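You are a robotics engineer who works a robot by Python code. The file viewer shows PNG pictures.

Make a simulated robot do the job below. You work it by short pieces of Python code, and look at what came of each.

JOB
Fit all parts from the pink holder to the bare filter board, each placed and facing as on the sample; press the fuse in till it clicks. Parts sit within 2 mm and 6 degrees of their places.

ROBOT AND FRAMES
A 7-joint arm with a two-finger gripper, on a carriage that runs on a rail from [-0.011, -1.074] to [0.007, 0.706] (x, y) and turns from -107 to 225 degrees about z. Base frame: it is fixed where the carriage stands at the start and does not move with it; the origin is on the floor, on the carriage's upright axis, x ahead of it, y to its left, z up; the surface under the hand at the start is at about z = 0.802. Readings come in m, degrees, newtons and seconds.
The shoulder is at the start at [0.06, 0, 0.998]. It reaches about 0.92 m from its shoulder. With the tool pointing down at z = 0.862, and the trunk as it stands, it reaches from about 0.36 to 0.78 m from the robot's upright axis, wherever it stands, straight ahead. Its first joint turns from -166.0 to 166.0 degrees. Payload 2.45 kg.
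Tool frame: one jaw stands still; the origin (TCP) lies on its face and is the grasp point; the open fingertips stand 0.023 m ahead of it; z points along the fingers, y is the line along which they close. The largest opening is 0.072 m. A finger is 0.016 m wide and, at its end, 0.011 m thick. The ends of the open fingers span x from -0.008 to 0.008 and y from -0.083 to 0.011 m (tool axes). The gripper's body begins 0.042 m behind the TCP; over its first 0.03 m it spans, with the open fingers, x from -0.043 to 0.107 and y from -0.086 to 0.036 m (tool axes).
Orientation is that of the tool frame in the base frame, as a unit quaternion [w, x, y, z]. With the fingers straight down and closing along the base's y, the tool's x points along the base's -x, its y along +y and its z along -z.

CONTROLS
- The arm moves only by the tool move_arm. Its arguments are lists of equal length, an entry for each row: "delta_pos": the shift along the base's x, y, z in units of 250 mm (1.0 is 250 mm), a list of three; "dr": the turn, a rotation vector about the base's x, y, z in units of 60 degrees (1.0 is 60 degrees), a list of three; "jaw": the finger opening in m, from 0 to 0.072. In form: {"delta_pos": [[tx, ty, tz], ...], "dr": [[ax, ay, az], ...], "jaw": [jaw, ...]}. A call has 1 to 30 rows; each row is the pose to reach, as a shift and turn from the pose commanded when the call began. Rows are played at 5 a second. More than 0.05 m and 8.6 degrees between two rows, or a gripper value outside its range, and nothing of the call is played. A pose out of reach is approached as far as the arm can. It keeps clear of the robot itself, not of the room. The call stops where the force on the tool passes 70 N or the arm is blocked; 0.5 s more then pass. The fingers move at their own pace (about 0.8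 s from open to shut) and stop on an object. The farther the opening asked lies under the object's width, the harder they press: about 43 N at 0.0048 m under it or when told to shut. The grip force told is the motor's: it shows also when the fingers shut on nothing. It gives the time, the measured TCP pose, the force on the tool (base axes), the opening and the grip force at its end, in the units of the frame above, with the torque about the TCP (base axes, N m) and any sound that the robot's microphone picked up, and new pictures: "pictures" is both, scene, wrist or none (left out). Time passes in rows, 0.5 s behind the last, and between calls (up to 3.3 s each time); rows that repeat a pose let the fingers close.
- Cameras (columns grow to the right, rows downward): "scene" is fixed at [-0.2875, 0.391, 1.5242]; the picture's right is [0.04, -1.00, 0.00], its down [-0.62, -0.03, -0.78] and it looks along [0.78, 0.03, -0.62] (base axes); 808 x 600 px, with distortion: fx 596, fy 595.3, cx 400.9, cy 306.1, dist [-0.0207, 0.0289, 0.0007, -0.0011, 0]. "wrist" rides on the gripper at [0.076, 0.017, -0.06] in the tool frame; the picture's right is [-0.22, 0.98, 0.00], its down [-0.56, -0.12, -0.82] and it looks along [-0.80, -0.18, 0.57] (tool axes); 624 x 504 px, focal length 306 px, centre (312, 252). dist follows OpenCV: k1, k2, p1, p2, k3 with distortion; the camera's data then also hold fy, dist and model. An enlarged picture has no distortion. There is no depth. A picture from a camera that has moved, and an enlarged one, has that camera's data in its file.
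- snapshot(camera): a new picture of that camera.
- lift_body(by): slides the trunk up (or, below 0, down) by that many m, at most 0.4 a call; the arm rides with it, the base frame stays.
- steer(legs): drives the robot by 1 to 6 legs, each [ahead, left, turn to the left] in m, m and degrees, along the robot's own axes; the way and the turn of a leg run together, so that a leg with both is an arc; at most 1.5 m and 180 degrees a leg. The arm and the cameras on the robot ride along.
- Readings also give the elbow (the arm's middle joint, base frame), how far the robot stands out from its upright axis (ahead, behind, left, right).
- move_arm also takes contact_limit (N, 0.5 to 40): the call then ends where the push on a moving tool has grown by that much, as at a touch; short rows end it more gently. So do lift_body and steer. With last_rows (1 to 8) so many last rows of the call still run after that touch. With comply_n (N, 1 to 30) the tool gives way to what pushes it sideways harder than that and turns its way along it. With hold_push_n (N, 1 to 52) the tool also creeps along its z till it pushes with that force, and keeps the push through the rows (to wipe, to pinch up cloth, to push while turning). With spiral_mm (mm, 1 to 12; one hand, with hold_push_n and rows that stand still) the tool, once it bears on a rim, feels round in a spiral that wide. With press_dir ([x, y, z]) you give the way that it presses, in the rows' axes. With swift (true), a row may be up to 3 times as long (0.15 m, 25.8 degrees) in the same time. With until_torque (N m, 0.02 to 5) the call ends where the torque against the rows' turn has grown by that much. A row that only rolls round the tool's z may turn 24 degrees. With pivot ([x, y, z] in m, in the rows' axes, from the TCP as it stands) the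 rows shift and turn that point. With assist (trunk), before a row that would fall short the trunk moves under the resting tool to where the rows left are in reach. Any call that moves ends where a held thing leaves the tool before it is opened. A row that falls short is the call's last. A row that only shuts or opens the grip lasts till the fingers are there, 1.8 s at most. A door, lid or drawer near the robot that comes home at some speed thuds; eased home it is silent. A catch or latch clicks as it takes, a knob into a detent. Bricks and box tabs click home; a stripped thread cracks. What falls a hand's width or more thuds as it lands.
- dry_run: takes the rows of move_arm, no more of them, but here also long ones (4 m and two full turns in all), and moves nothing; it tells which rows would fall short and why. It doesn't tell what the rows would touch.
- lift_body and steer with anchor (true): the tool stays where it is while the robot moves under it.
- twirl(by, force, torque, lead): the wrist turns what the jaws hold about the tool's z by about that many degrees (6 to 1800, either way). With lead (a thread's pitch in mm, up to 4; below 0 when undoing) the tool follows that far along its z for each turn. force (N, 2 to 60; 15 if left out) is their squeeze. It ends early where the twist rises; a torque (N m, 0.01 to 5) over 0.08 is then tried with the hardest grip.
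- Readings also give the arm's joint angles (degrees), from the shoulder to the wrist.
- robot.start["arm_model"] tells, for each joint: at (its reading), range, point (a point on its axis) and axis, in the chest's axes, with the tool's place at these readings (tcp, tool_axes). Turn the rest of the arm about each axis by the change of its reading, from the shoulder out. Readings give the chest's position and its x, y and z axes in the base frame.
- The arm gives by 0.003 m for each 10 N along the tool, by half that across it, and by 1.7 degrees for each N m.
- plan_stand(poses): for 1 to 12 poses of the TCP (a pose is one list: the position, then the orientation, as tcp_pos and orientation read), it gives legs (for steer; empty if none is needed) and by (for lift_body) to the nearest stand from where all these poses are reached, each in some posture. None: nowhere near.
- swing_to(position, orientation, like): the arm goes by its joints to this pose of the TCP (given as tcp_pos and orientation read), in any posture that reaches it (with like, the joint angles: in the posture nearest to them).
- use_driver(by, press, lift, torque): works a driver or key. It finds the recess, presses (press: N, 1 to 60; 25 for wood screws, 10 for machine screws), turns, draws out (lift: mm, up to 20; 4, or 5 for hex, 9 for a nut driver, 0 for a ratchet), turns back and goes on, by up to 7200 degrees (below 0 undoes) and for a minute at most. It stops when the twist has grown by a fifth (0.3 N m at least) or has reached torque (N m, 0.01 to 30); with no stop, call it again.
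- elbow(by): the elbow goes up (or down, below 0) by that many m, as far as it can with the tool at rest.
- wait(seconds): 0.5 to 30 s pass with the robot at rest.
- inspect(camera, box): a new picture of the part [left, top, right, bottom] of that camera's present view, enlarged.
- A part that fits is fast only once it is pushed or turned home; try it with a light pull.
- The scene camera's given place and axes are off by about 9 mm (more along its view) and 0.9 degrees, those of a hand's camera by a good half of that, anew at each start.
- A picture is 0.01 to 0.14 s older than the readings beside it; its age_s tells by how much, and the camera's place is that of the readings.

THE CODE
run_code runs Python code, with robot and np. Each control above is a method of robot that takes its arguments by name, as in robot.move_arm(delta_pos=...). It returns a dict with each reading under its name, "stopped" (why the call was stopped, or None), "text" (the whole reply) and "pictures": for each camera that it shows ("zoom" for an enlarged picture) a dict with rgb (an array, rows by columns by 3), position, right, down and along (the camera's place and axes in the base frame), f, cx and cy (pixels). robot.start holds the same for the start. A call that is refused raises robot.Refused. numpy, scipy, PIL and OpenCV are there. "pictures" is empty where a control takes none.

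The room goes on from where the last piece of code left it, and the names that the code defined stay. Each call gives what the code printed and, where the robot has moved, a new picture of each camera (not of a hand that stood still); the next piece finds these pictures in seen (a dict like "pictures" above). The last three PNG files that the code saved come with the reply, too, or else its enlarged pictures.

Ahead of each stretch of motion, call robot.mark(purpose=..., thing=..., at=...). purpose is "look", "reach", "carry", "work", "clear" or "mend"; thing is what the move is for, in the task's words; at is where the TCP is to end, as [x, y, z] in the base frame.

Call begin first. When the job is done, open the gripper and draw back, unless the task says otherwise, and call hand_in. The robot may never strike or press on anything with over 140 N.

Request:
begin()

```text
The code runs in /workdir/runs/start0.
clock: 0.0
tcp_pos: [0.3607, 0.0273, 1.1192]
orientation: [0.0, 0.0, 1.0, 0.0]
contact_force: [-1.1, 0.3, 0.2]
ft_torque: [0.0, -0.05, 0.02]
grip_width: 0.0717
grasp_force: 0.0
joint angles: [-2.3, -6.5, 2.6, 121.8, -21.2, 76.4, -16.8]
elbow: [0.0513, 0.0018, 1.4046]
trunk travel left (down, up): [-0.481, 0.109]
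robot x, y, heading: [0.0008, -0.0023, -0.2]
stands out: [0.415, 0.228, 0.918, 1.285]
chest position: [-0.0004, 0.0, 0.9972]
chest axes: [[1.0, 0.0, 0.0], [0.0, 1.0, 0.0], [0.0, 0.0, 1.0]]
at 0 s; pictures: scene, wrist
```

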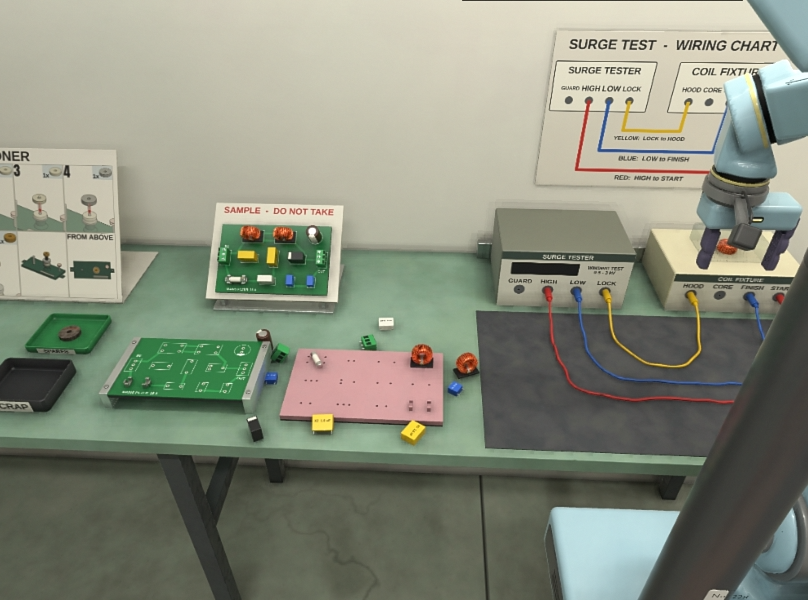

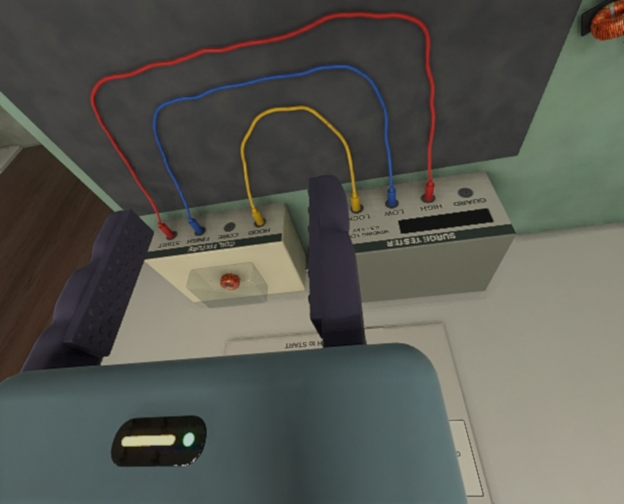

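```python
print(robot.start.keys())
print(robot.start['arm_model'])
for k,v in robot.start['pictures'].items():
    print(k,{a:(b if a!='rgb' else b.shape) for a,b in v.items()})
from PIL import Image
def save(p,name):
    Image.fromarray(p['rgb']).save(name)
Z={}
for n,b in dict(sample=[200,195,350,315],board=[95,320,295,430],holder=[260,305,490,455]).items():
    r=robot.inspect(camera='scene',box=b)
    Z[n]=r['pictures']['zoom']; save(Z[n],n+'.png')
    print(n,{a:(b if a!='rgb' else b.shape) for a,b in Z[n].items()})
```

```text
dict_keys(['stopped', 'text', 'clock', 'tcp_pos', 'orientation', 'contact_force', 'ft_torque', 'grip_width', 'grasp_force', 'joint angles', 'elbow', 'trunk travel left (down, up)', 'robot x, y, heading', 'stands out', 'chest position', 'chest axes', 'pictures', 'arm_model'])
{'at': [-2.26, -6.55, 2.63, 121.78, -21.15, 76.41, -16.76], 'range': [[-164.0, 164.0], [-84.0, 118.0], [-147.0, 147.0], [2.0, 147.0], [-164.0, 164.0], [-164.0, 164.0], [-172.0, 172.0]], 'point': [[0.06, 0.0, -0.1684], [0.06, 0.0, 0.0], [0.0461, -0.0005, 0.121], [0.0516, 0.0014, 0.4076], [0.1614, 0.0108, 0.398], [0.3601, 0.0272, 0.304], [0.3601, 0.0272, 0.234]], 'axis': [[0.0, 0.0, -1.0], [-0.0395, 0.9992, 0.0], [-0.114, -0.0045, 0.9935], [-0.0851, 0.9964, -0.0053], [0.9015, 0.0747, -0.4264], [0.2496, 0.8292, -0.5002], [-0.0001, 0.0, -1.0]], 'slides': [False, False, False, False, False, False, False], 'tcp': [0.36, 0.0272, 0.1224], 'tool_axes': [[-1.0, -0.0001, 0.0001], [-0.0001, 1.0, 0.0], [-0.0001, 0.0, -1.0]]}
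scene {'position': array([-0.2875,  0.391 ,  1.5242]), 'right': array([ 0.0429, -0.9991,  0.    ]), 'down': array([-0.6223, -0.0267, -0.7823]), 'along': array([ 0.7816,  0.0336, -0.6229]), 'f': 596.0, 'cx': 400.9, 'cy': 306.1, 'fy': 595.3, 'dist': array([-0.0207,  0.0289,  0.0007, -0.0011,  0.    ]), 'model': 'radial', 'age_s': 0.076, 'rgb': (600, 808, 3)}
wrist {'position': array([0.2827, 0.0438, 1.1797]), 'right': array([2.189e-01, 9.758e-01, 6.000e-04]), 'down': array([ 0.5598, -0.1262,  0.8189]), 'along': array([ 0.7991, -0.179 , -0.5739]), 'f': 305.7, 'cx': 312.0, 'cy': 252.0, 'age_s': 0.024, 'rgb': (504, 624, 3)}
sample {'position': array([-0.2875,  0.391 ,  1.5242]), 'right': array([ 0.0429, -0.9991,  0.    ]), 'down': array([-0.6223, -0.0267, -0.7823]), 'along': array([ 0.7816,  0.0336, -0.6229]), 'f': 2981.8, 'cx': 1034.6, 'cy': 558.0, 'age_s': 0.076, 'rgb': (603, 808, 3)}
board {'position': array([-0.2875,  0.391 ,  1.5242]), 'right': array([ 0.0429, -0.9991,  0.    ]), 'down': array([-0.6223, -0.0267, -0.7823]), 'along': array([ 0.7816,  0.0336, -0.6229]), 'f': 2401.7, 'cx': 1234.7, 'cy': 23.2, 'age_s': 0.076, 'rgb': (603, 808, 3)}
holder {'position': array([-0.2875,  0.391 ,  1.5242]), 'right': array([ 0.0429, -0.9991,  0.    ]), 'down': array([-0.6223, -0.0267, -0.7823]), 'along': array([ 0.7816,  0.0336, -0.6229]), 'f': 2091.6, 'cx': 494.6, 'cy': 41.3, 'age_s': 0.076, 'rgb': (603, 808, 3)}
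at 0 s; pictures: sample.png, board.png, holder.png
```

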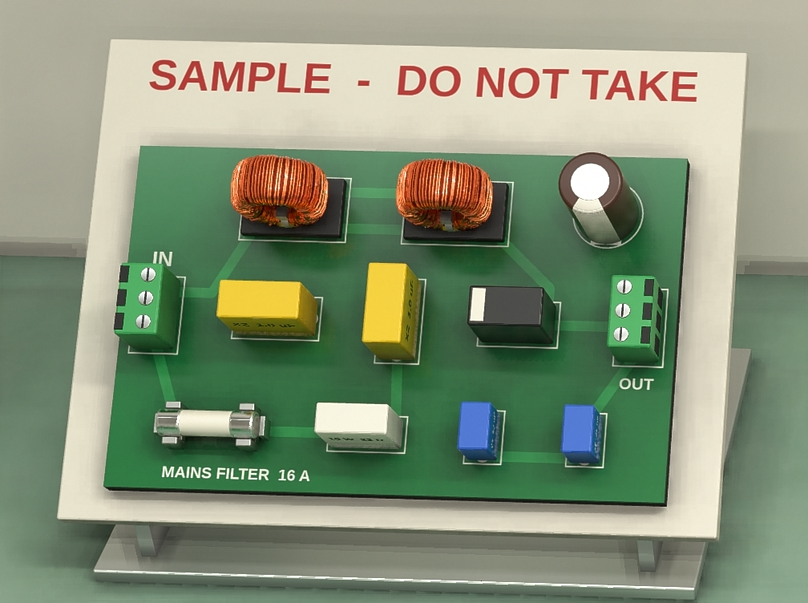

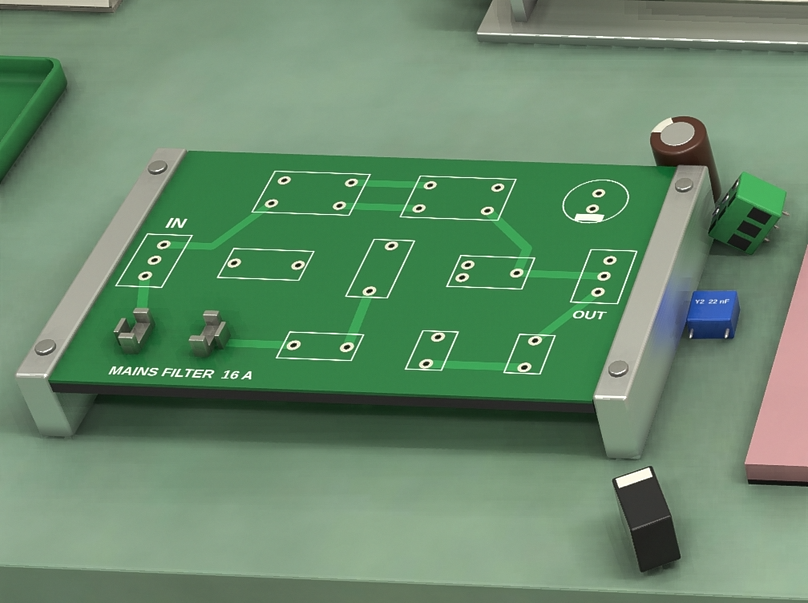

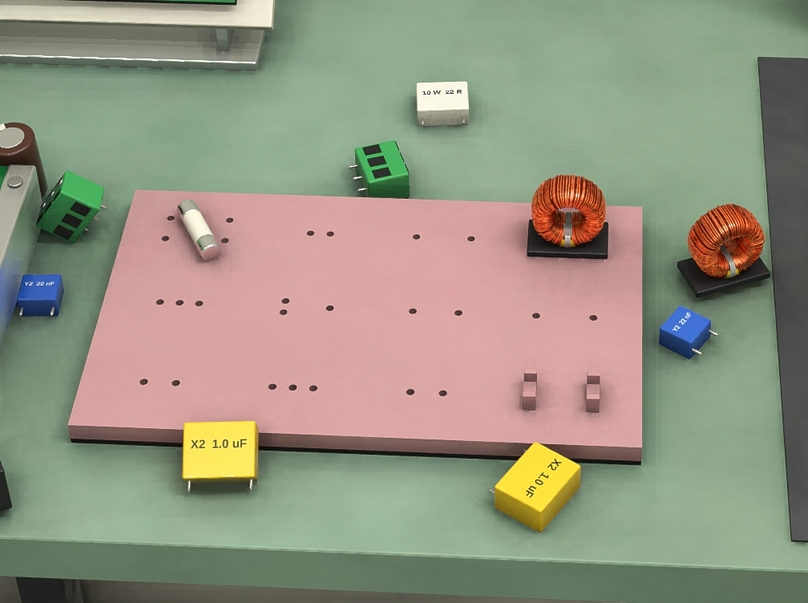

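```python
B=dict(a=[235,320,315,390],b=[345,305,425,360],c=[400,335,490,405],d=[235,400,345,450],e=[380,395,450,450],f=[290,340,350,380])
for n,b in B.items():
    r=robot.inspect(camera='scene',box=b)
    Z[n]=r['pictures']['zoom']; save(Z[n],n+'.png')
    print(n,Z[n]['f'],Z[n]['cx'],Z[n]['cy'])
save(Z['a'],'a.png');save(Z['b'],'b.png');save(Z['c'],'c.png')
```

```text
a 5124.1 1486.9 -119.8
b 6024.1 564.5 33.9
c 5118.2 24.8 -248.4
d 4371.4 1217.6 -572.5
e 6507.8 249.2 -972.3
f 8021.1 1492.5 -424.5
at 0 s; pictures: a.png, b.png, c.png
```

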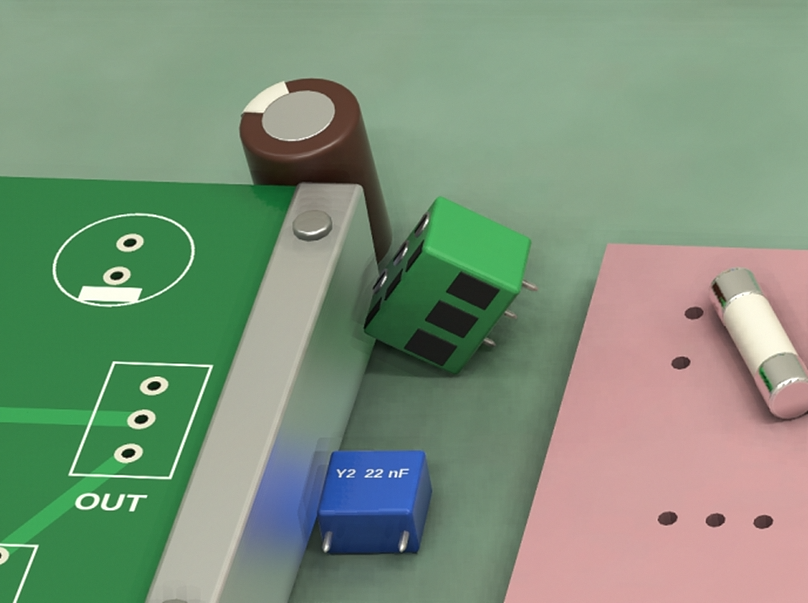

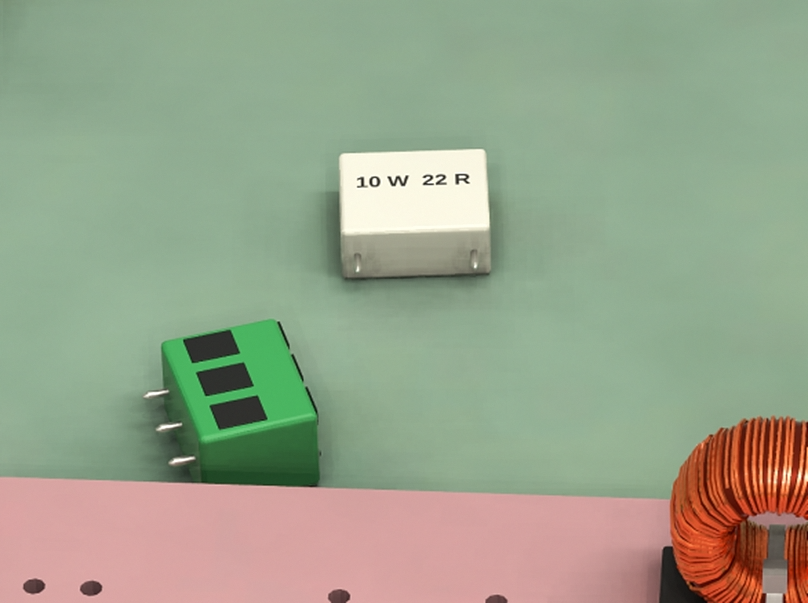

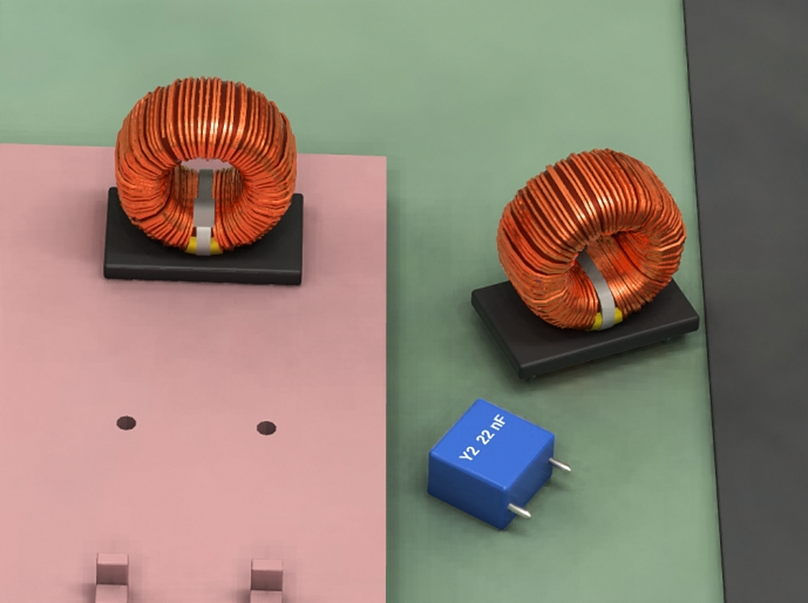

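View /workdir/runs/start0/d.png

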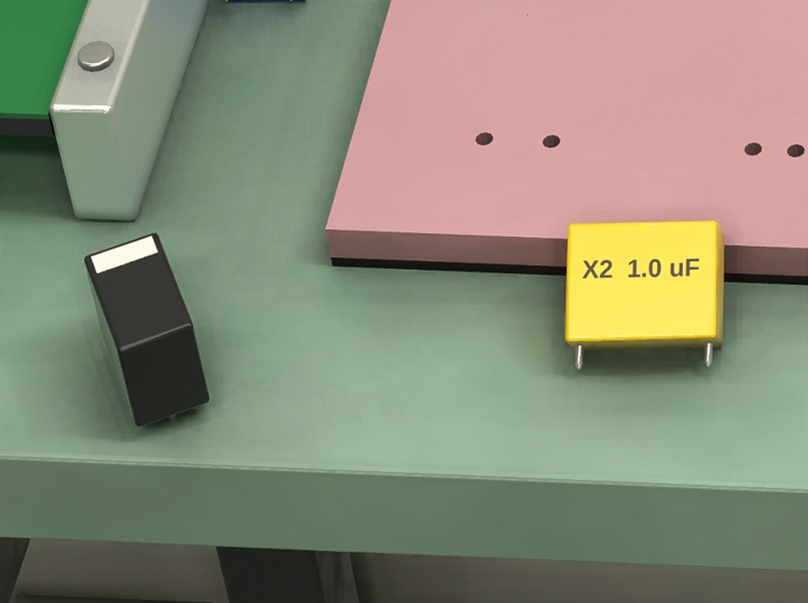

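View /workdir/runs/start0/e.png

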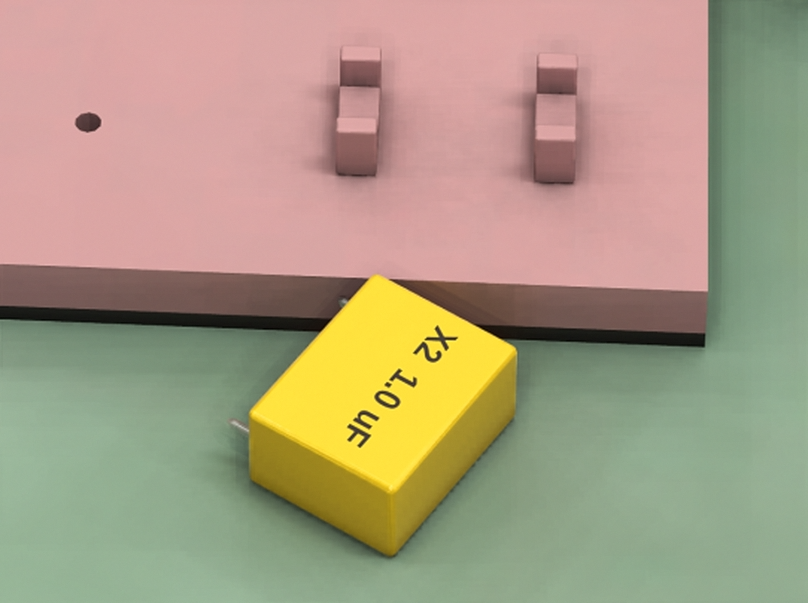

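View /workdir/runs/start0/f.png

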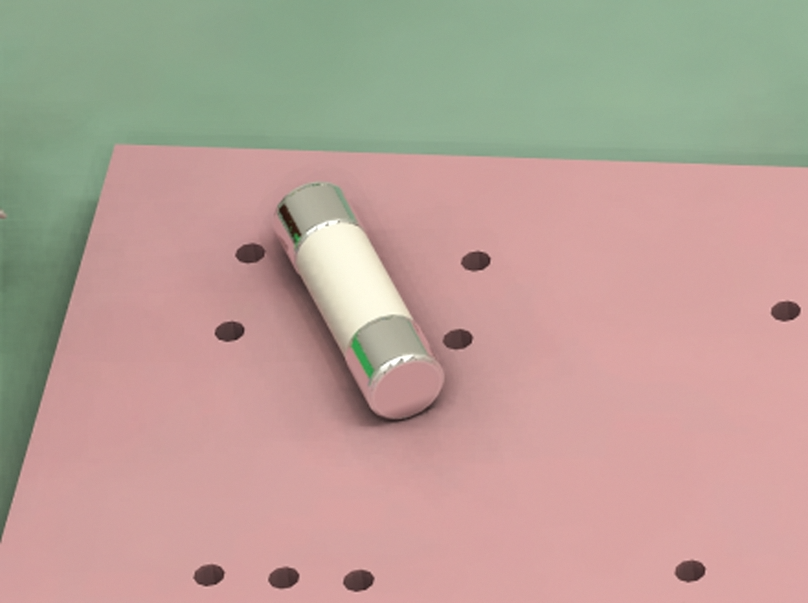

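```python
import cv2
from scipy.spatial.transform import Rotation as Rot
np.set_printoptions(precision=4,suppress=True,linewidth=160)
def ray(p,u,v):
    x=(u-p['cx'])/p['f']; y=(v-p['cy'])/p.get('fy',p['f'])
    if 'dist' in p:
        x,y=cv2.undistortPoints(np.array([[[x,y]]],float),np.eye(3),np.array(p['dist']))[0,0]
    return p['along']+x*p['right']+y*p['down']
def onz(p,u,v,z):
    d=ray(p,u,v); return p['position']+d*(z-p['position'][2])/d[2]
H=Z['holder']
for n,(u,v,z) in dict(h_fl=(70,441,.802),h_fr=(641,464,.802),h_tfl=(68,425,.814),h_tfr=(642,447,.814),h_bl=(136,190,.814),h_br=(642,207,.814),edge=(0,540,.802),edge2=(808,570,.802),res=(443,125,.802),x2a=(220,485,.802),x2b=(540,530,.802)).items():
    print(n,onz(H,u,v,z))
Bd=Z['board']
for n,(u,v,z) in dict(rl=(40,436,.802),rr=(638,459,.802),fl=(48,381,.832),fr=(595,401,.832),bl=(188,151,.832),br=(676,166,.832)).items():
    print(n,onz(Bd,u,v,z))
B=dict(s1=[212,240,287,296],s2=[262,240,337,296],s3=[235,215,335,255])
for n,b in B.items():
    r=robot.inspect(camera='scene',box=b)
    Z[n]=r['pictures']['zoom']; save(Z[n],n+'.png')
```

```text
h_fl [0.324  0.6073 0.802 ]
h_fr [0.3217 0.3524 0.802 ]
h_tfl [0.3229 0.6064 0.814 ]
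h_tfr [0.3212 0.3525 0.814 ]
h_bl [0.4766 0.6035 0.814 ]
h_br [0.475  0.3506 0.814 ]
edge [0.2684 0.6261 0.802 ]
edge2 [0.2676 0.2829 0.802 ]
res [0.5467 0.4541 0.802 ]
x2a [0.302  0.5367 0.802 ]
x2b [0.2836 0.3961 0.802 ]
rl [0.3355 0.8926 0.802 ]
rr [0.3338 0.6525 0.802 ]
fl [0.3375 0.8809 0.832 ]
fr [0.3363 0.6652 0.832 ]
bl [0.4727 0.8781 0.832 ]
br [0.4721 0.6644 0.832 ]
at 0 s; pictures: s1.png, s2.png, s3.png
```

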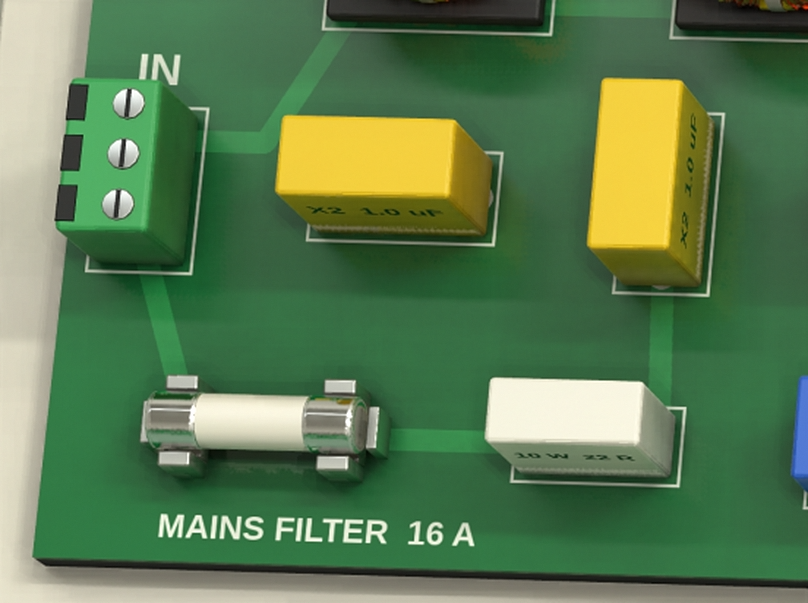

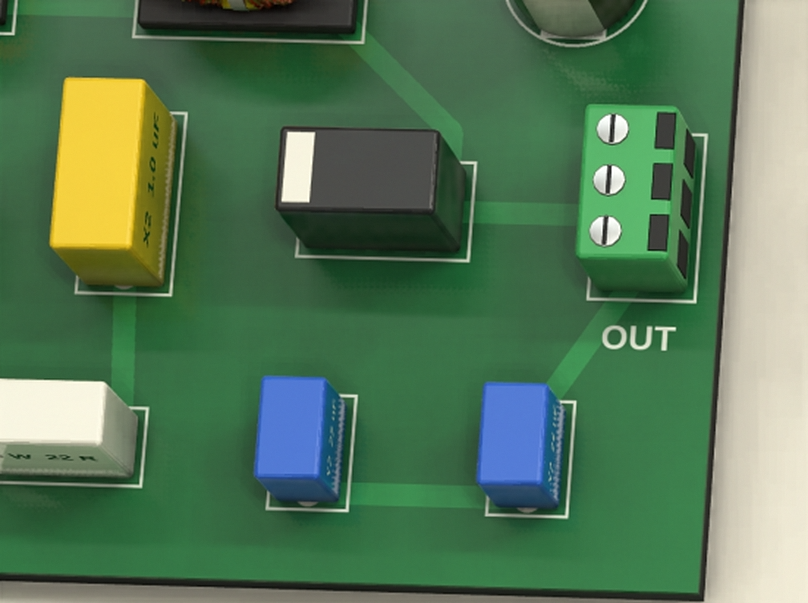

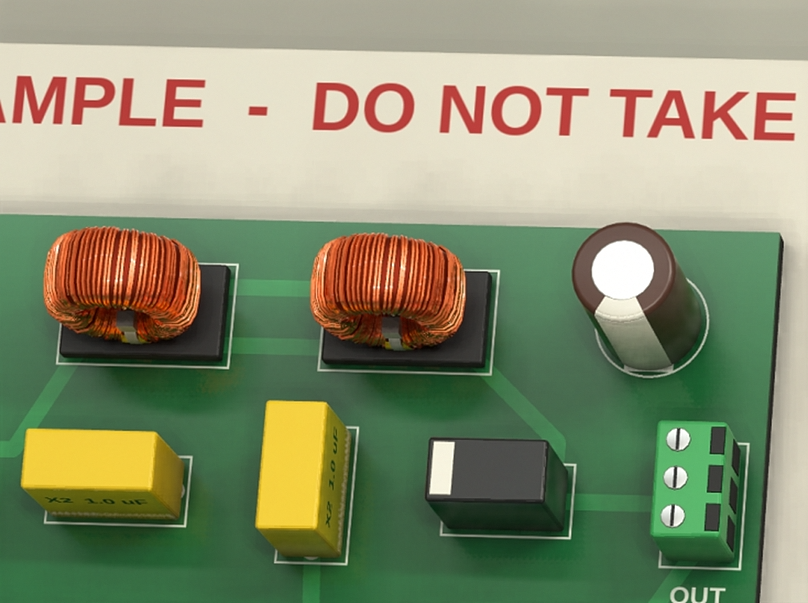

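```python
r=robot.inspect(camera='scene',box=[660,150,808,290]); save(r['pictures']['zoom'],'g.png'); Z['g']=r['pictures']['zoom']
r=robot.inspect(camera='scene',box=[500,300,808,600]); save(r['pictures']['zoom'],'g2.png')
print(r['text'])
qd=[0,0,1,0]
poses=[[0.30,0.635,0.84]+qd,[0.29,0.40,0.84]+qd,[0.45,0.87,0.86]+qd,[0.35,0.86,0.86]+qd,[0.43,0.31,0.84]+qd,[0.555,0.454,0.84]+qd]
r=robot.plan_stand(poses=poses); print(r)
r=robot.dry_run(delta_pos=[[0,2.0,-0.6]],dr=[[0,0,0]],jaw=[0.07]); print(r)
```

```text
2.00 times; it has an f, cx and cy of its own
{'stopped': None, 'text': 'legs: [[0.0054, 0.5148, 0.0]]\nby: -0.2', 'legs': [[0.0054, 0.5148, 0.0]], 'by': -0.2, 'pictures': {}}
{'stopped': None, 'text': 'every row is in reach', 'every row is in reach': '', 'pictures': {}}
at 0 s; pictures: scene, wrist, g.png, g2.png
```

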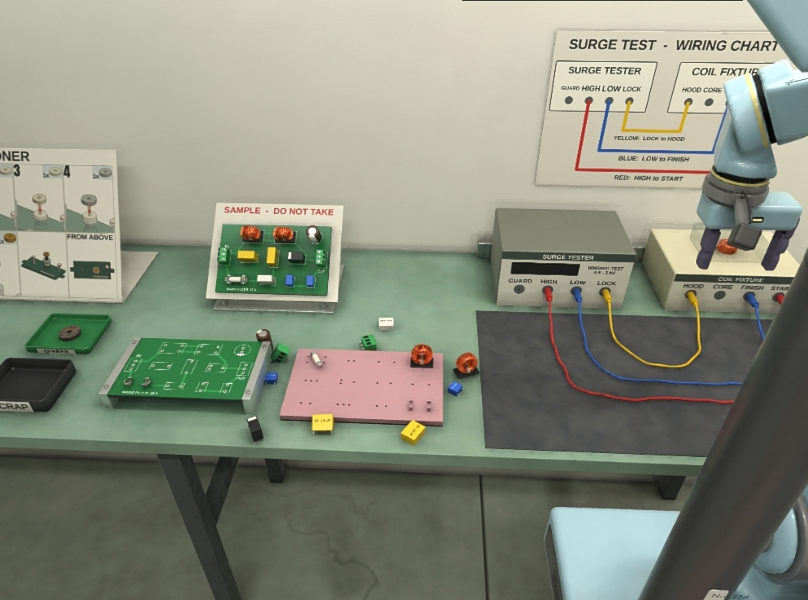

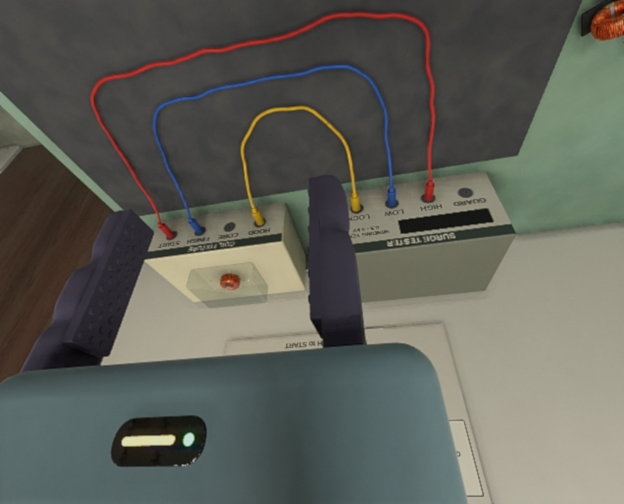

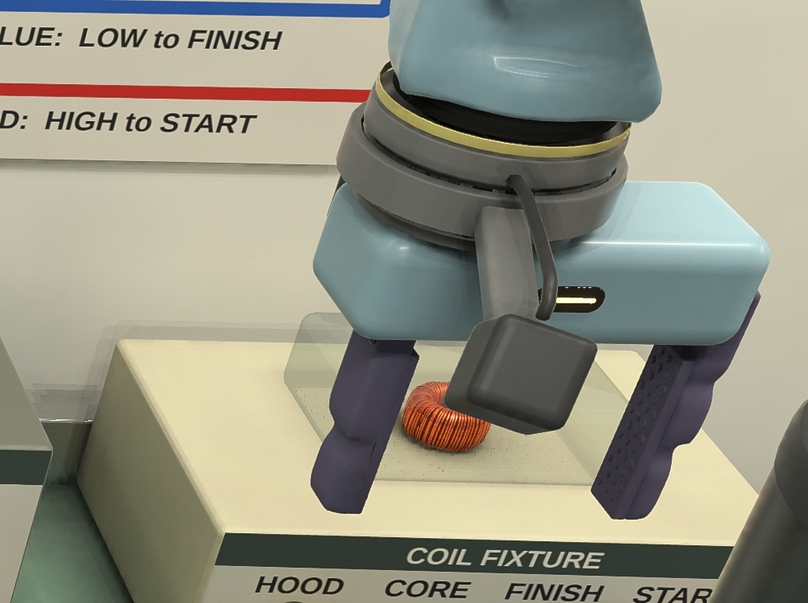

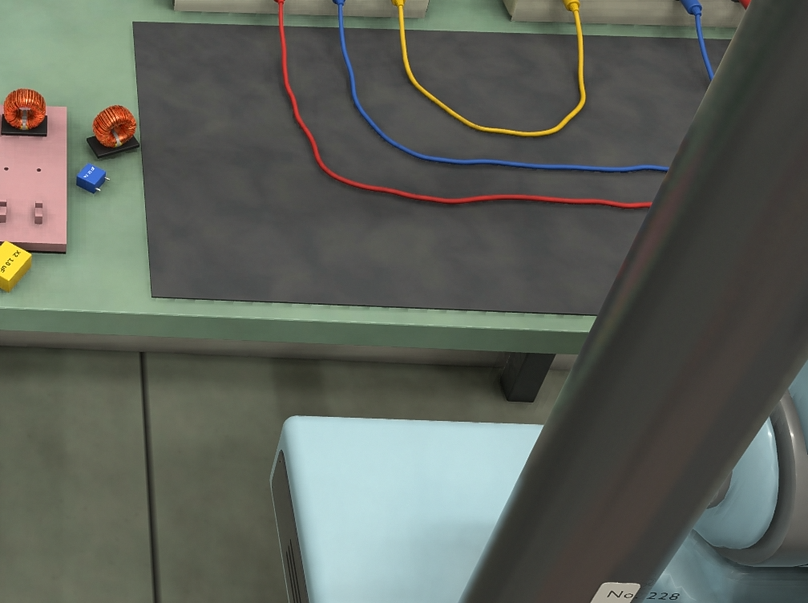

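```python
from scipy.optimize import least_squares
AM=robot.start['arm_model']
AT=np.array(AM['at']);PT=np.array(AM['point']);AX=np.array(AM['axis']);AX/=np.linalg.norm(AX,axis=1)[:,None];RG=np.array(AM['range'])
T0=np.array(AM['tcp']);R0=np.array(AM['tool_axes']).T
def rodr(a,t):
    K=np.array([[0,-a[2],a[1]],[a[2],0,-a[0]],[-a[1],a[0],0]]); return np.eye(3)+np.sin(t)*K+(1-np.cos(t))*K@K
def fk(q,chest=np.zeros(3)):
    R=np.eye(3);t=np.zeros(3);pts=[]
    for i in range(7):
        pts.append(R@PT[i]+t+chest)
        Ri=rodr(AX[i],np.radians(q[i]-AT[i])); t=t+R@(PT[i]-Ri@PT[i]); R=R@Ri
    return R@T0+t+chest,R@R0,np.array(pts)
def ik(p,R,chest,q0,w=1e-5):
    def f(q):
        a,b,_=fk(q,chest); return np.r_[a-p,0.2*Rot.from_matrix(b@R.T).as_rotvec(),w*(q-q0)]
    s=least_squares(f,np.clip(q0,RG[:,0]+1,RG[:,1]-1),bounds=(RG[:,0],RG[:,1]),max_nfev=60)
    return s.x,np.linalg.norm(s.fun[:6])
def Rtool(camaz,tilt):
    """camaz: azimuth (deg) of tool +x when upright; tilt>0: camera side goes low; <0: camera side goes high"""
    a=np.radians(camaz);h=np.array([np.cos(a),np.sin(a),0]);t=np.radians(tilt);Zv=np.array([0,0,1.])
    x=np.cos(t)*h-np.sin(t)*Zv; z=-np.sin(t)*h-np.cos(t)*Zv
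    return np.c_[x,np.cross(z,x),z]
print(Rtool(180,0))
# picks: camaz = direction of the pins
cases=dict(res=((.555,.454,.81),180,-52),x2a=((.315,.537,.82),180,-30),x2b=((.295,.40,.81),50,-52),y2a=((.41,.635,.81),180,-52),y2b=((.39,.33,.81),235,-52),t2=((.49,.485,.81),105,-52),
 iX1=((.405,.82,.845),180,38),iX2=((.405,.775,.845),270,38),iR=((.36,.785,.845),180,38),iY=((.36,.695,.845),270,38),iIN=((.405,.865,.845),90,38),ch=((.43,.31,.82),200,0),chb=((.45,.82,.85),180,0),rec=((.30,.635,.81),100,0))
for ys,zs in [(0.3,1.0),(0.4,1.0),(0.5,1.0),(0.4,.85),(0.5,.85)]:
    print('stand',ys,zs); ch=np.array([0,ys,zs])
    for n,(p,az,tl) in cases.items():
        R=Rtool(az,tl);pp=np.array(p)-0.018*R[:,2]
        q0=AT.copy(); q0[0]=-np.degrees(np.arctan2(p[1]-ys,p[0]-.06)); q0[1]=20;q0[3]=100; q0[6]=AT[6]-(az-180)-q0[0]
        q,e=ik(pp,R,ch,q0); print('  ',n,np.round(q),round(e,4))
```

```text
[[-1.  0.  0.]
 [ 0.  1. -0.]
 [ 0.  0. -1.]]
stand 0.3 1.0
   res [-10.  70.   7.  59. -40. 127. -31.] 0.0
   x2a [-24.  40.  12. 122.  -1.  51.  11.] 0.0
   x2b [ 68.  82.  58. 147.  39. -13.  52.] 0.1085
   y2a [-25.  62.  15.  80. -15. 100.  -1.] 0.0
   y2b [-29.  50. -11. 117. -43.  72. -36.] 0.0
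   t2 [ 16.  54.  27. 112.  36.  48.  22.] 0.0
   iX1 [-86.  54. -31.  92. -33.  30.  84.] 0.0
   iX2 [-18.  50.  39. 109.  -9.   3. -43.] 0.0
   iR [-93.  50. -33. 103. -37.  25.  94.] 0.0
   iY [-11.  45.  41. 126. -13.  -9. -36.] 0.0
   iIN [-65.  84. -18.  12. -61. 147.  88.] 0.0279
   ch [ -0.  32.   1. 133.  -7.  17. -20.] 0.0
   chb [-52.  56.   2.  67. -21.  67.  36.] 0.0
   rec [-53.  36.   2. 125.  -9.  22. 132.] 0.0
stand 0.4 1.0
   res [ -3.  67.   3.  65. -42. 124. -38.] 0.0
   x2a [-14.  37.   9. 131.  -4.  47.   2.] 0.0
   x2b [  9.  62. -38. 147.  52. 108. -51.] 0.0735
   y2a [-17.  57.  12.  93. -16.  94.  -8.] 0.0
   y2b [-20.  49. -15. 121. -49.  62. -36.] 0.0
   t2 [ 31.  56.  32. 111.  18.  52.  27.] 0.0
   iX1 [-92.  50. -42. 112. -26.  11.  86.] 0.0
   iX2 [ -3.  48.  45. 122. -11.  -2. -47.] 0.0
   iR [-102.   50.  -49.  123.    1.    5.   66.] 0.0
   iY [  8.  44.  47. 137. -15. -11. -44.] 0.0
   iIN [-64.  65. -10.  56. -47. 112. 113.] 0.0
   ch [ 15.  33.   2. 131.  -8.  19. -36.] 0.0
   chb [-45.  46.   3.  89. -16.  52.  36.] 0.0
   rec [-44.  32.   1. 139.  -5.  10. 125.] 0.0
stand 0.5 1.0
   res [  3.  67.  -1.  65. -46. 124. -47.] 0.0
   x2a [ -3.  36.   4. 135. -10.  45.  -7.] 0.0
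   x2b [ 39.  50. -23. 147.  58.  79. -41.] 0.0184
   y2a [ -9.  54.   8. 101. -20.  91. -15.] 0.0
   y2b [-10.  50. -20. 122. -56.  55. -37.] 0.0
   t2 [ 36.  55.  23. 106.  11.  66.  17.] 0.0
   iX1 [ -35.   39.   25.  129. -119.   54.  136.] 0.0
   iX2 [ 15.  48.  51. 132. -12.  -1. -57.] 0.0
   iR [ -34.   37.   30.  139. -124.   59.  144.] 0.0
   iY [ 29.  47.  54. 144. -15.  -5. -61.] 0.0
   iIN [-60.  53.  -9.  84. -42.  89. 125.] 0.0
   ch [ 29.  35.   2. 124.  -9.  24. -50.] 0.0
   chb [-38.  39.   3. 106. -13.  41.  31.] 0.0
   rec [-34.  30.  -6. 147.  27.   7.  79.] 0.0118
stand 0.4 0.85
   res [ -2.  54.   6.  64. -59. 148. -53.] 0.0
   x2a [-19.  17.   3. 126. -11.  78.  -7.] 0.0
   x2b [-13.  17. -59. 147.  38.  85.   4.] 0.0711
   y2a [-16.  42.  14.  92. -24. 114. -13.] 0.0
   y2b [-13.  28.  -6. 121. -61.  88. -51.] 0.0
   t2 [ 21.  34.  18. 111.  21.  77.  20.] 0.0
   iX1 [-73.  27. -14. 107. -59.  43.  87.] 0.0
   iX2 [-12.  23.  31. 117.  38.  29. -98.] 0.0
   iR [-71.  21.  -7. 117. -68.  45.  97.] 0.0
   iY [ -28.   12.    2.  131.   56.   41. -127.] 0.0
   iIN [-65.  57. -15.  48. -61. 137.  91.] 0.0
   ch [ 16.  14.   2. 124. -14.  49. -46.] 0.0
   chb [-46.  35.   2.  81. -22.  75.  27.] 0.0
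   rec [-43.  10.   2. 132. -12.  44. 114.] 0.0
stand 0.5 0.85
   res [  3.  54.  -1.  65. -63. 149. -65.] 0.0
   x2a [ -4.  14.   2. 130. -19.  77. -17.] 0.0
   x2b [ 29.  17. -34. 147.  37.  81.  -7.] 0.0159
   y2a [ -8.  38.  10. 100. -28. 113. -22.] 0.0
   y2b [  0.  28.  -7. 121. -68.  81. -54.] 0.0
   t2 [ 32.  36.  18. 106.   9.  87.  14.] 0.0
   iX1 [-58.  17.  -4. 124. -74.  38.  99.] 0.0
   iX2 [ -18.   15.    6.  126.   49.   44. -126.] 0.0
   iR [-55.  11.   4. 133. -80.  40. 107.] 0.0
   iY [ -17.    8.   -3.  138.   48.   51. -140.] 0.0
   iIN [-60.  42.  -9.  78. -53. 111. 109.] 0.0
   ch [ 29.  18.   2. 118. -15.  52. -60.] 0.0
   chb [-38.  26.   2.  97. -19.  66.  22.] 0.0
   rec [-28.   3.   1. 142. -11.  41.  99.] 0.0
at 0 s; pictures: none, as the robot has not moved
```

```python
S0={}
for n,b in dict(bl=[100,325,235,425],br=[175,320,310,420],hl=[255,310,390,410],hr=[355,310,490,410],fl=[235,370,370,450],fr=[355,370,490,450]).items():
    S0[n]=robot.inspect(camera='scene',box=b)['pictures']['zoom']; save(S0[n],'S0_'+n+'.png')
r=robot.inspect(camera='wrist',box=[260,150,400,360]); FZ0=r['pictures']['zoom']; save(FZ0,'fz0.png')
robot.mark(purpose='reach',thing='parts at the pink holder',at=[0.365,0.477,1.119])
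r=robot.steer(legs=[[0,0.45,0]]); print(r['text'])
```

```text
clock: 2.7
tcp_pos: [0.3645, 0.4769, 1.1203]
orientation: [0.0, 0.003, 1.0, 0.0]
contact_force: [0.2, 0.2, 0.8]
ft_torque: [-0.03, 0.0, -0.03]
grip_width: 0.0717
grasp_force: 0.1
joint angles: [-2.3, -6.5, 2.7, 121.8, -21.2, 76.4, -16.7]
elbow: [0.0572, 0.4513, 1.4056]
trunk travel left (down, up): [-0.481, 0.109]
robot x, y, heading: [0.0041, 0.4509, -0.5]
stands out: [0.415, 0.228, 0.465, 1.736]
chest position: [0.0041, 0.4525, 0.9983]
chest axes: [[1.0, -0.0066, 0.0], [0.0066, 1.0, -0.0002], [0.0, 0.0002, 1.0]]
at 3 s; pictures: scene, wrist, S0_fl.png, S0_fr.png, fz0.png
```

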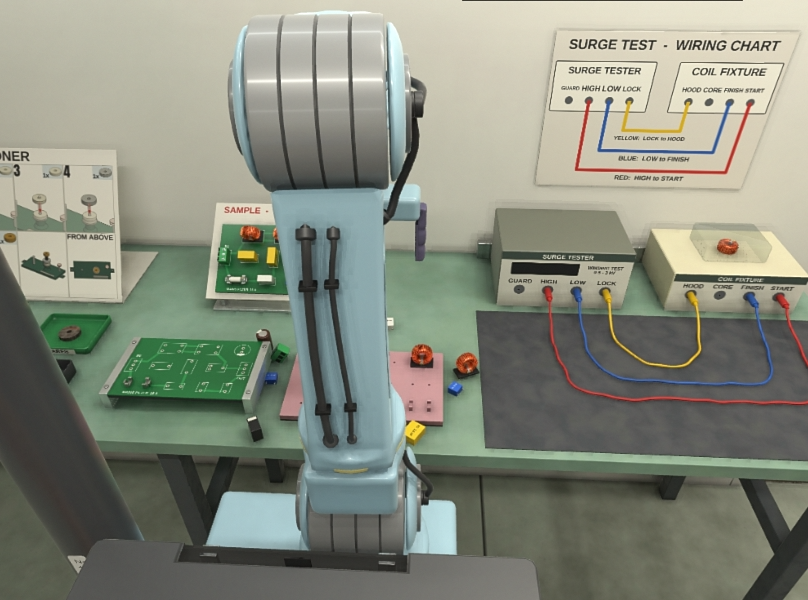

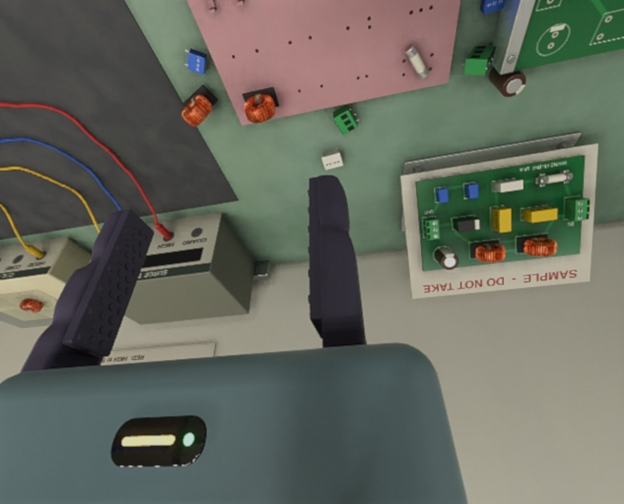

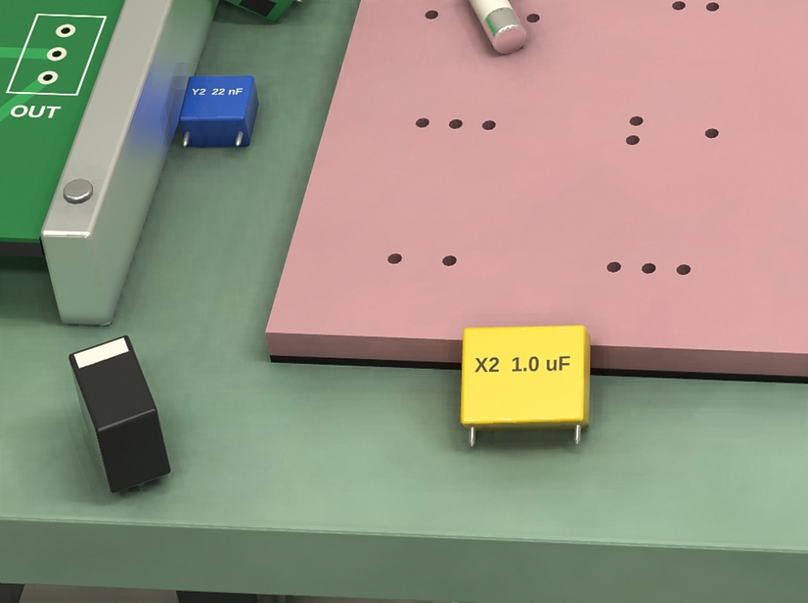

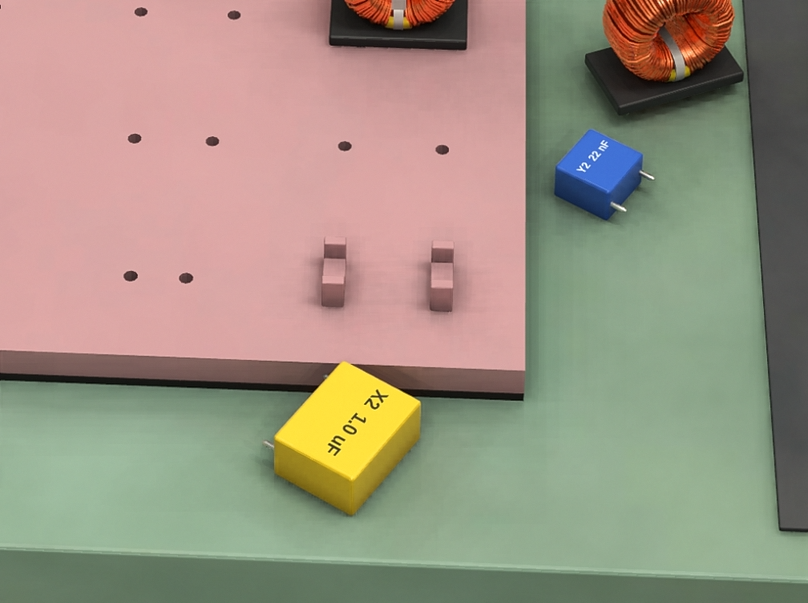

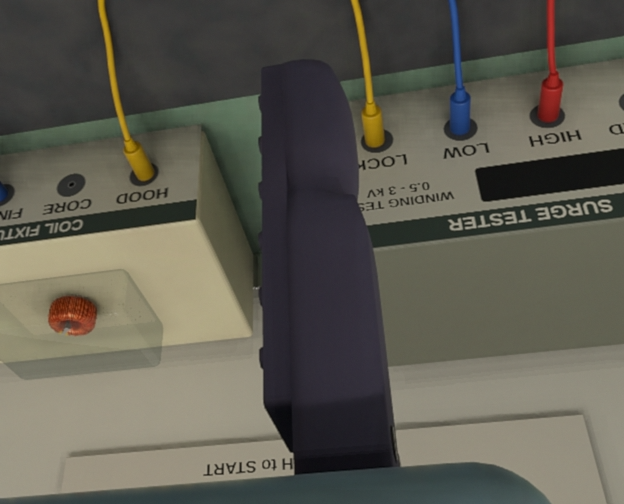

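```python
W1=seen['wrist']; print({a:b for a,b in W1.items() if a!='rgb'})
def zoom(box,name,cam='wrist'):
    p=robot.inspect(camera=cam,box=[int(x) for x in box])['pictures']['zoom']; save(p,name+'.png'); Z[name]=p; return p
zoom([440,0,564,100],'w1a'); zoom([290,90,394,174],'w1b'); zoom([165,35,289,135],'w1c');
```

```text
{'position': array([0.2888, 0.4938, 1.1796]), 'right': array([ 0.225 ,  0.9744, -0.0014]), 'down': array([ 0.5599, -0.1281,  0.8186]), 'along': array([ 0.7974, -0.185 , -0.5744]), 'f': 305.7, 'cx': 312.0, 'cy': 252.0, 'age_s': 0.027}
at 3 s; pictures: w1a.png, w1b.png, w1c.png
```

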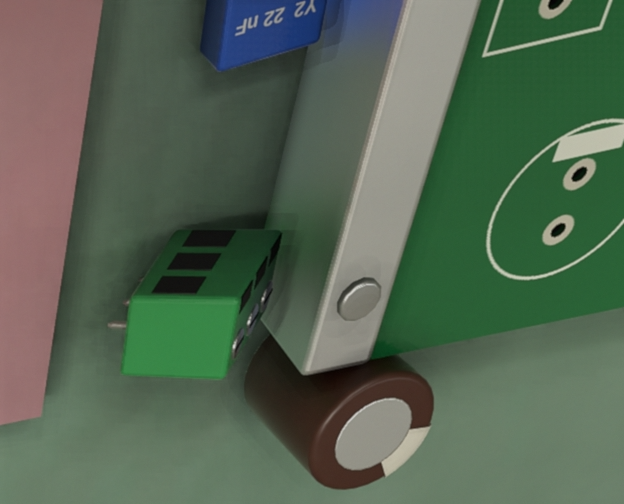

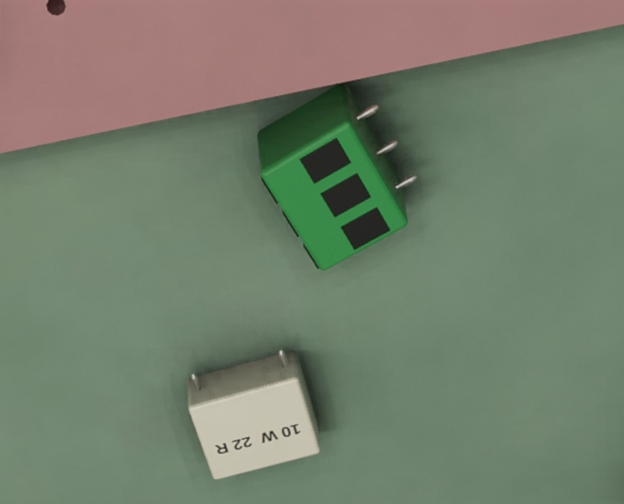

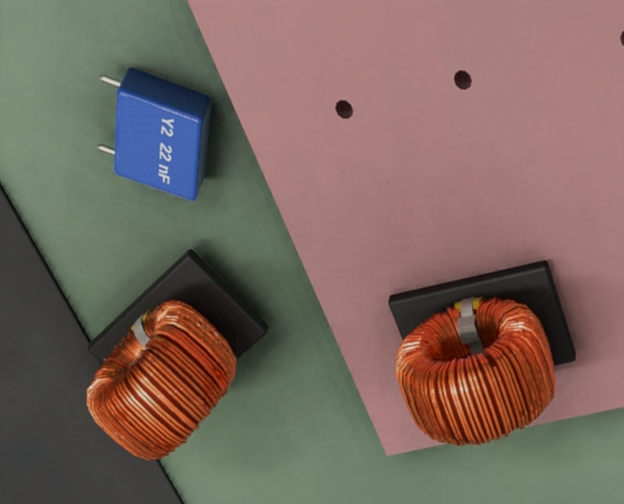

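```python
import time, pickle
def mosaic(k=4,rows=3,cam='wrist',box=None):
    W,Hh=(624,504) if cam=='wrist' else (808,600)
    base=robot.snapshot(camera=cam)['pictures'][cam]
    bw,bh=W//k,Hh//k
    F=base['f']*k;CX=(base['cx'])*k;CY=(base['cy'])*k
    out=np.zeros((bh*rows*k,W*k,3),np.uint8)
    for j in range(rows):
        for i in range(k):
            p=robot.inspect(camera=cam,box=[i*bw,j*bh,(i+1)*bw,(j+1)*bh])['pictures']['zoom']
            s=F/p['f']; A=np.array([[s,0,CX-s*p['cx']],[0,s,CY-s*p['cy']]])
            if i==0 and j==0 or (i==1 and j==1): info=(p['f'],p['cx'],p['cy'],p['rgb'].shape,A)
            w=cv2.warpAffine(p['rgb'],A,(out.shape[1],out.shape[0]),flags=cv2.INTER_LINEAR,borderMode=cv2.BORDER_REPLICATE)
            out[j*Hh:(j+1)*Hh,i*W:(i+1)*W]=w[j*Hh:(j+1)*Hh,i*W:(i+1)*W]
    m={a:base[a] for a in ('position','right','down','along')}; m.update(f=F,cx=CX,cy=CY,rgb=out,base=base['rgb'],info=info)
    return m
t=time.time(); M1=mosaic(); print(time.time()-t,M1['info'])
Image.fromarray(M1['rgb']).resize((1248,756),Image.LANCZOS).save('m1.png')
```

```text
10.042184114456177 (1223.0, 624.0, 504.0, (504, 624, 3), array([[  0.9998,   0.    , 624.102 ],
       [  0.    ,   0.9998, 504.0824]]))
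at 3 s; pictures: m1.png
```

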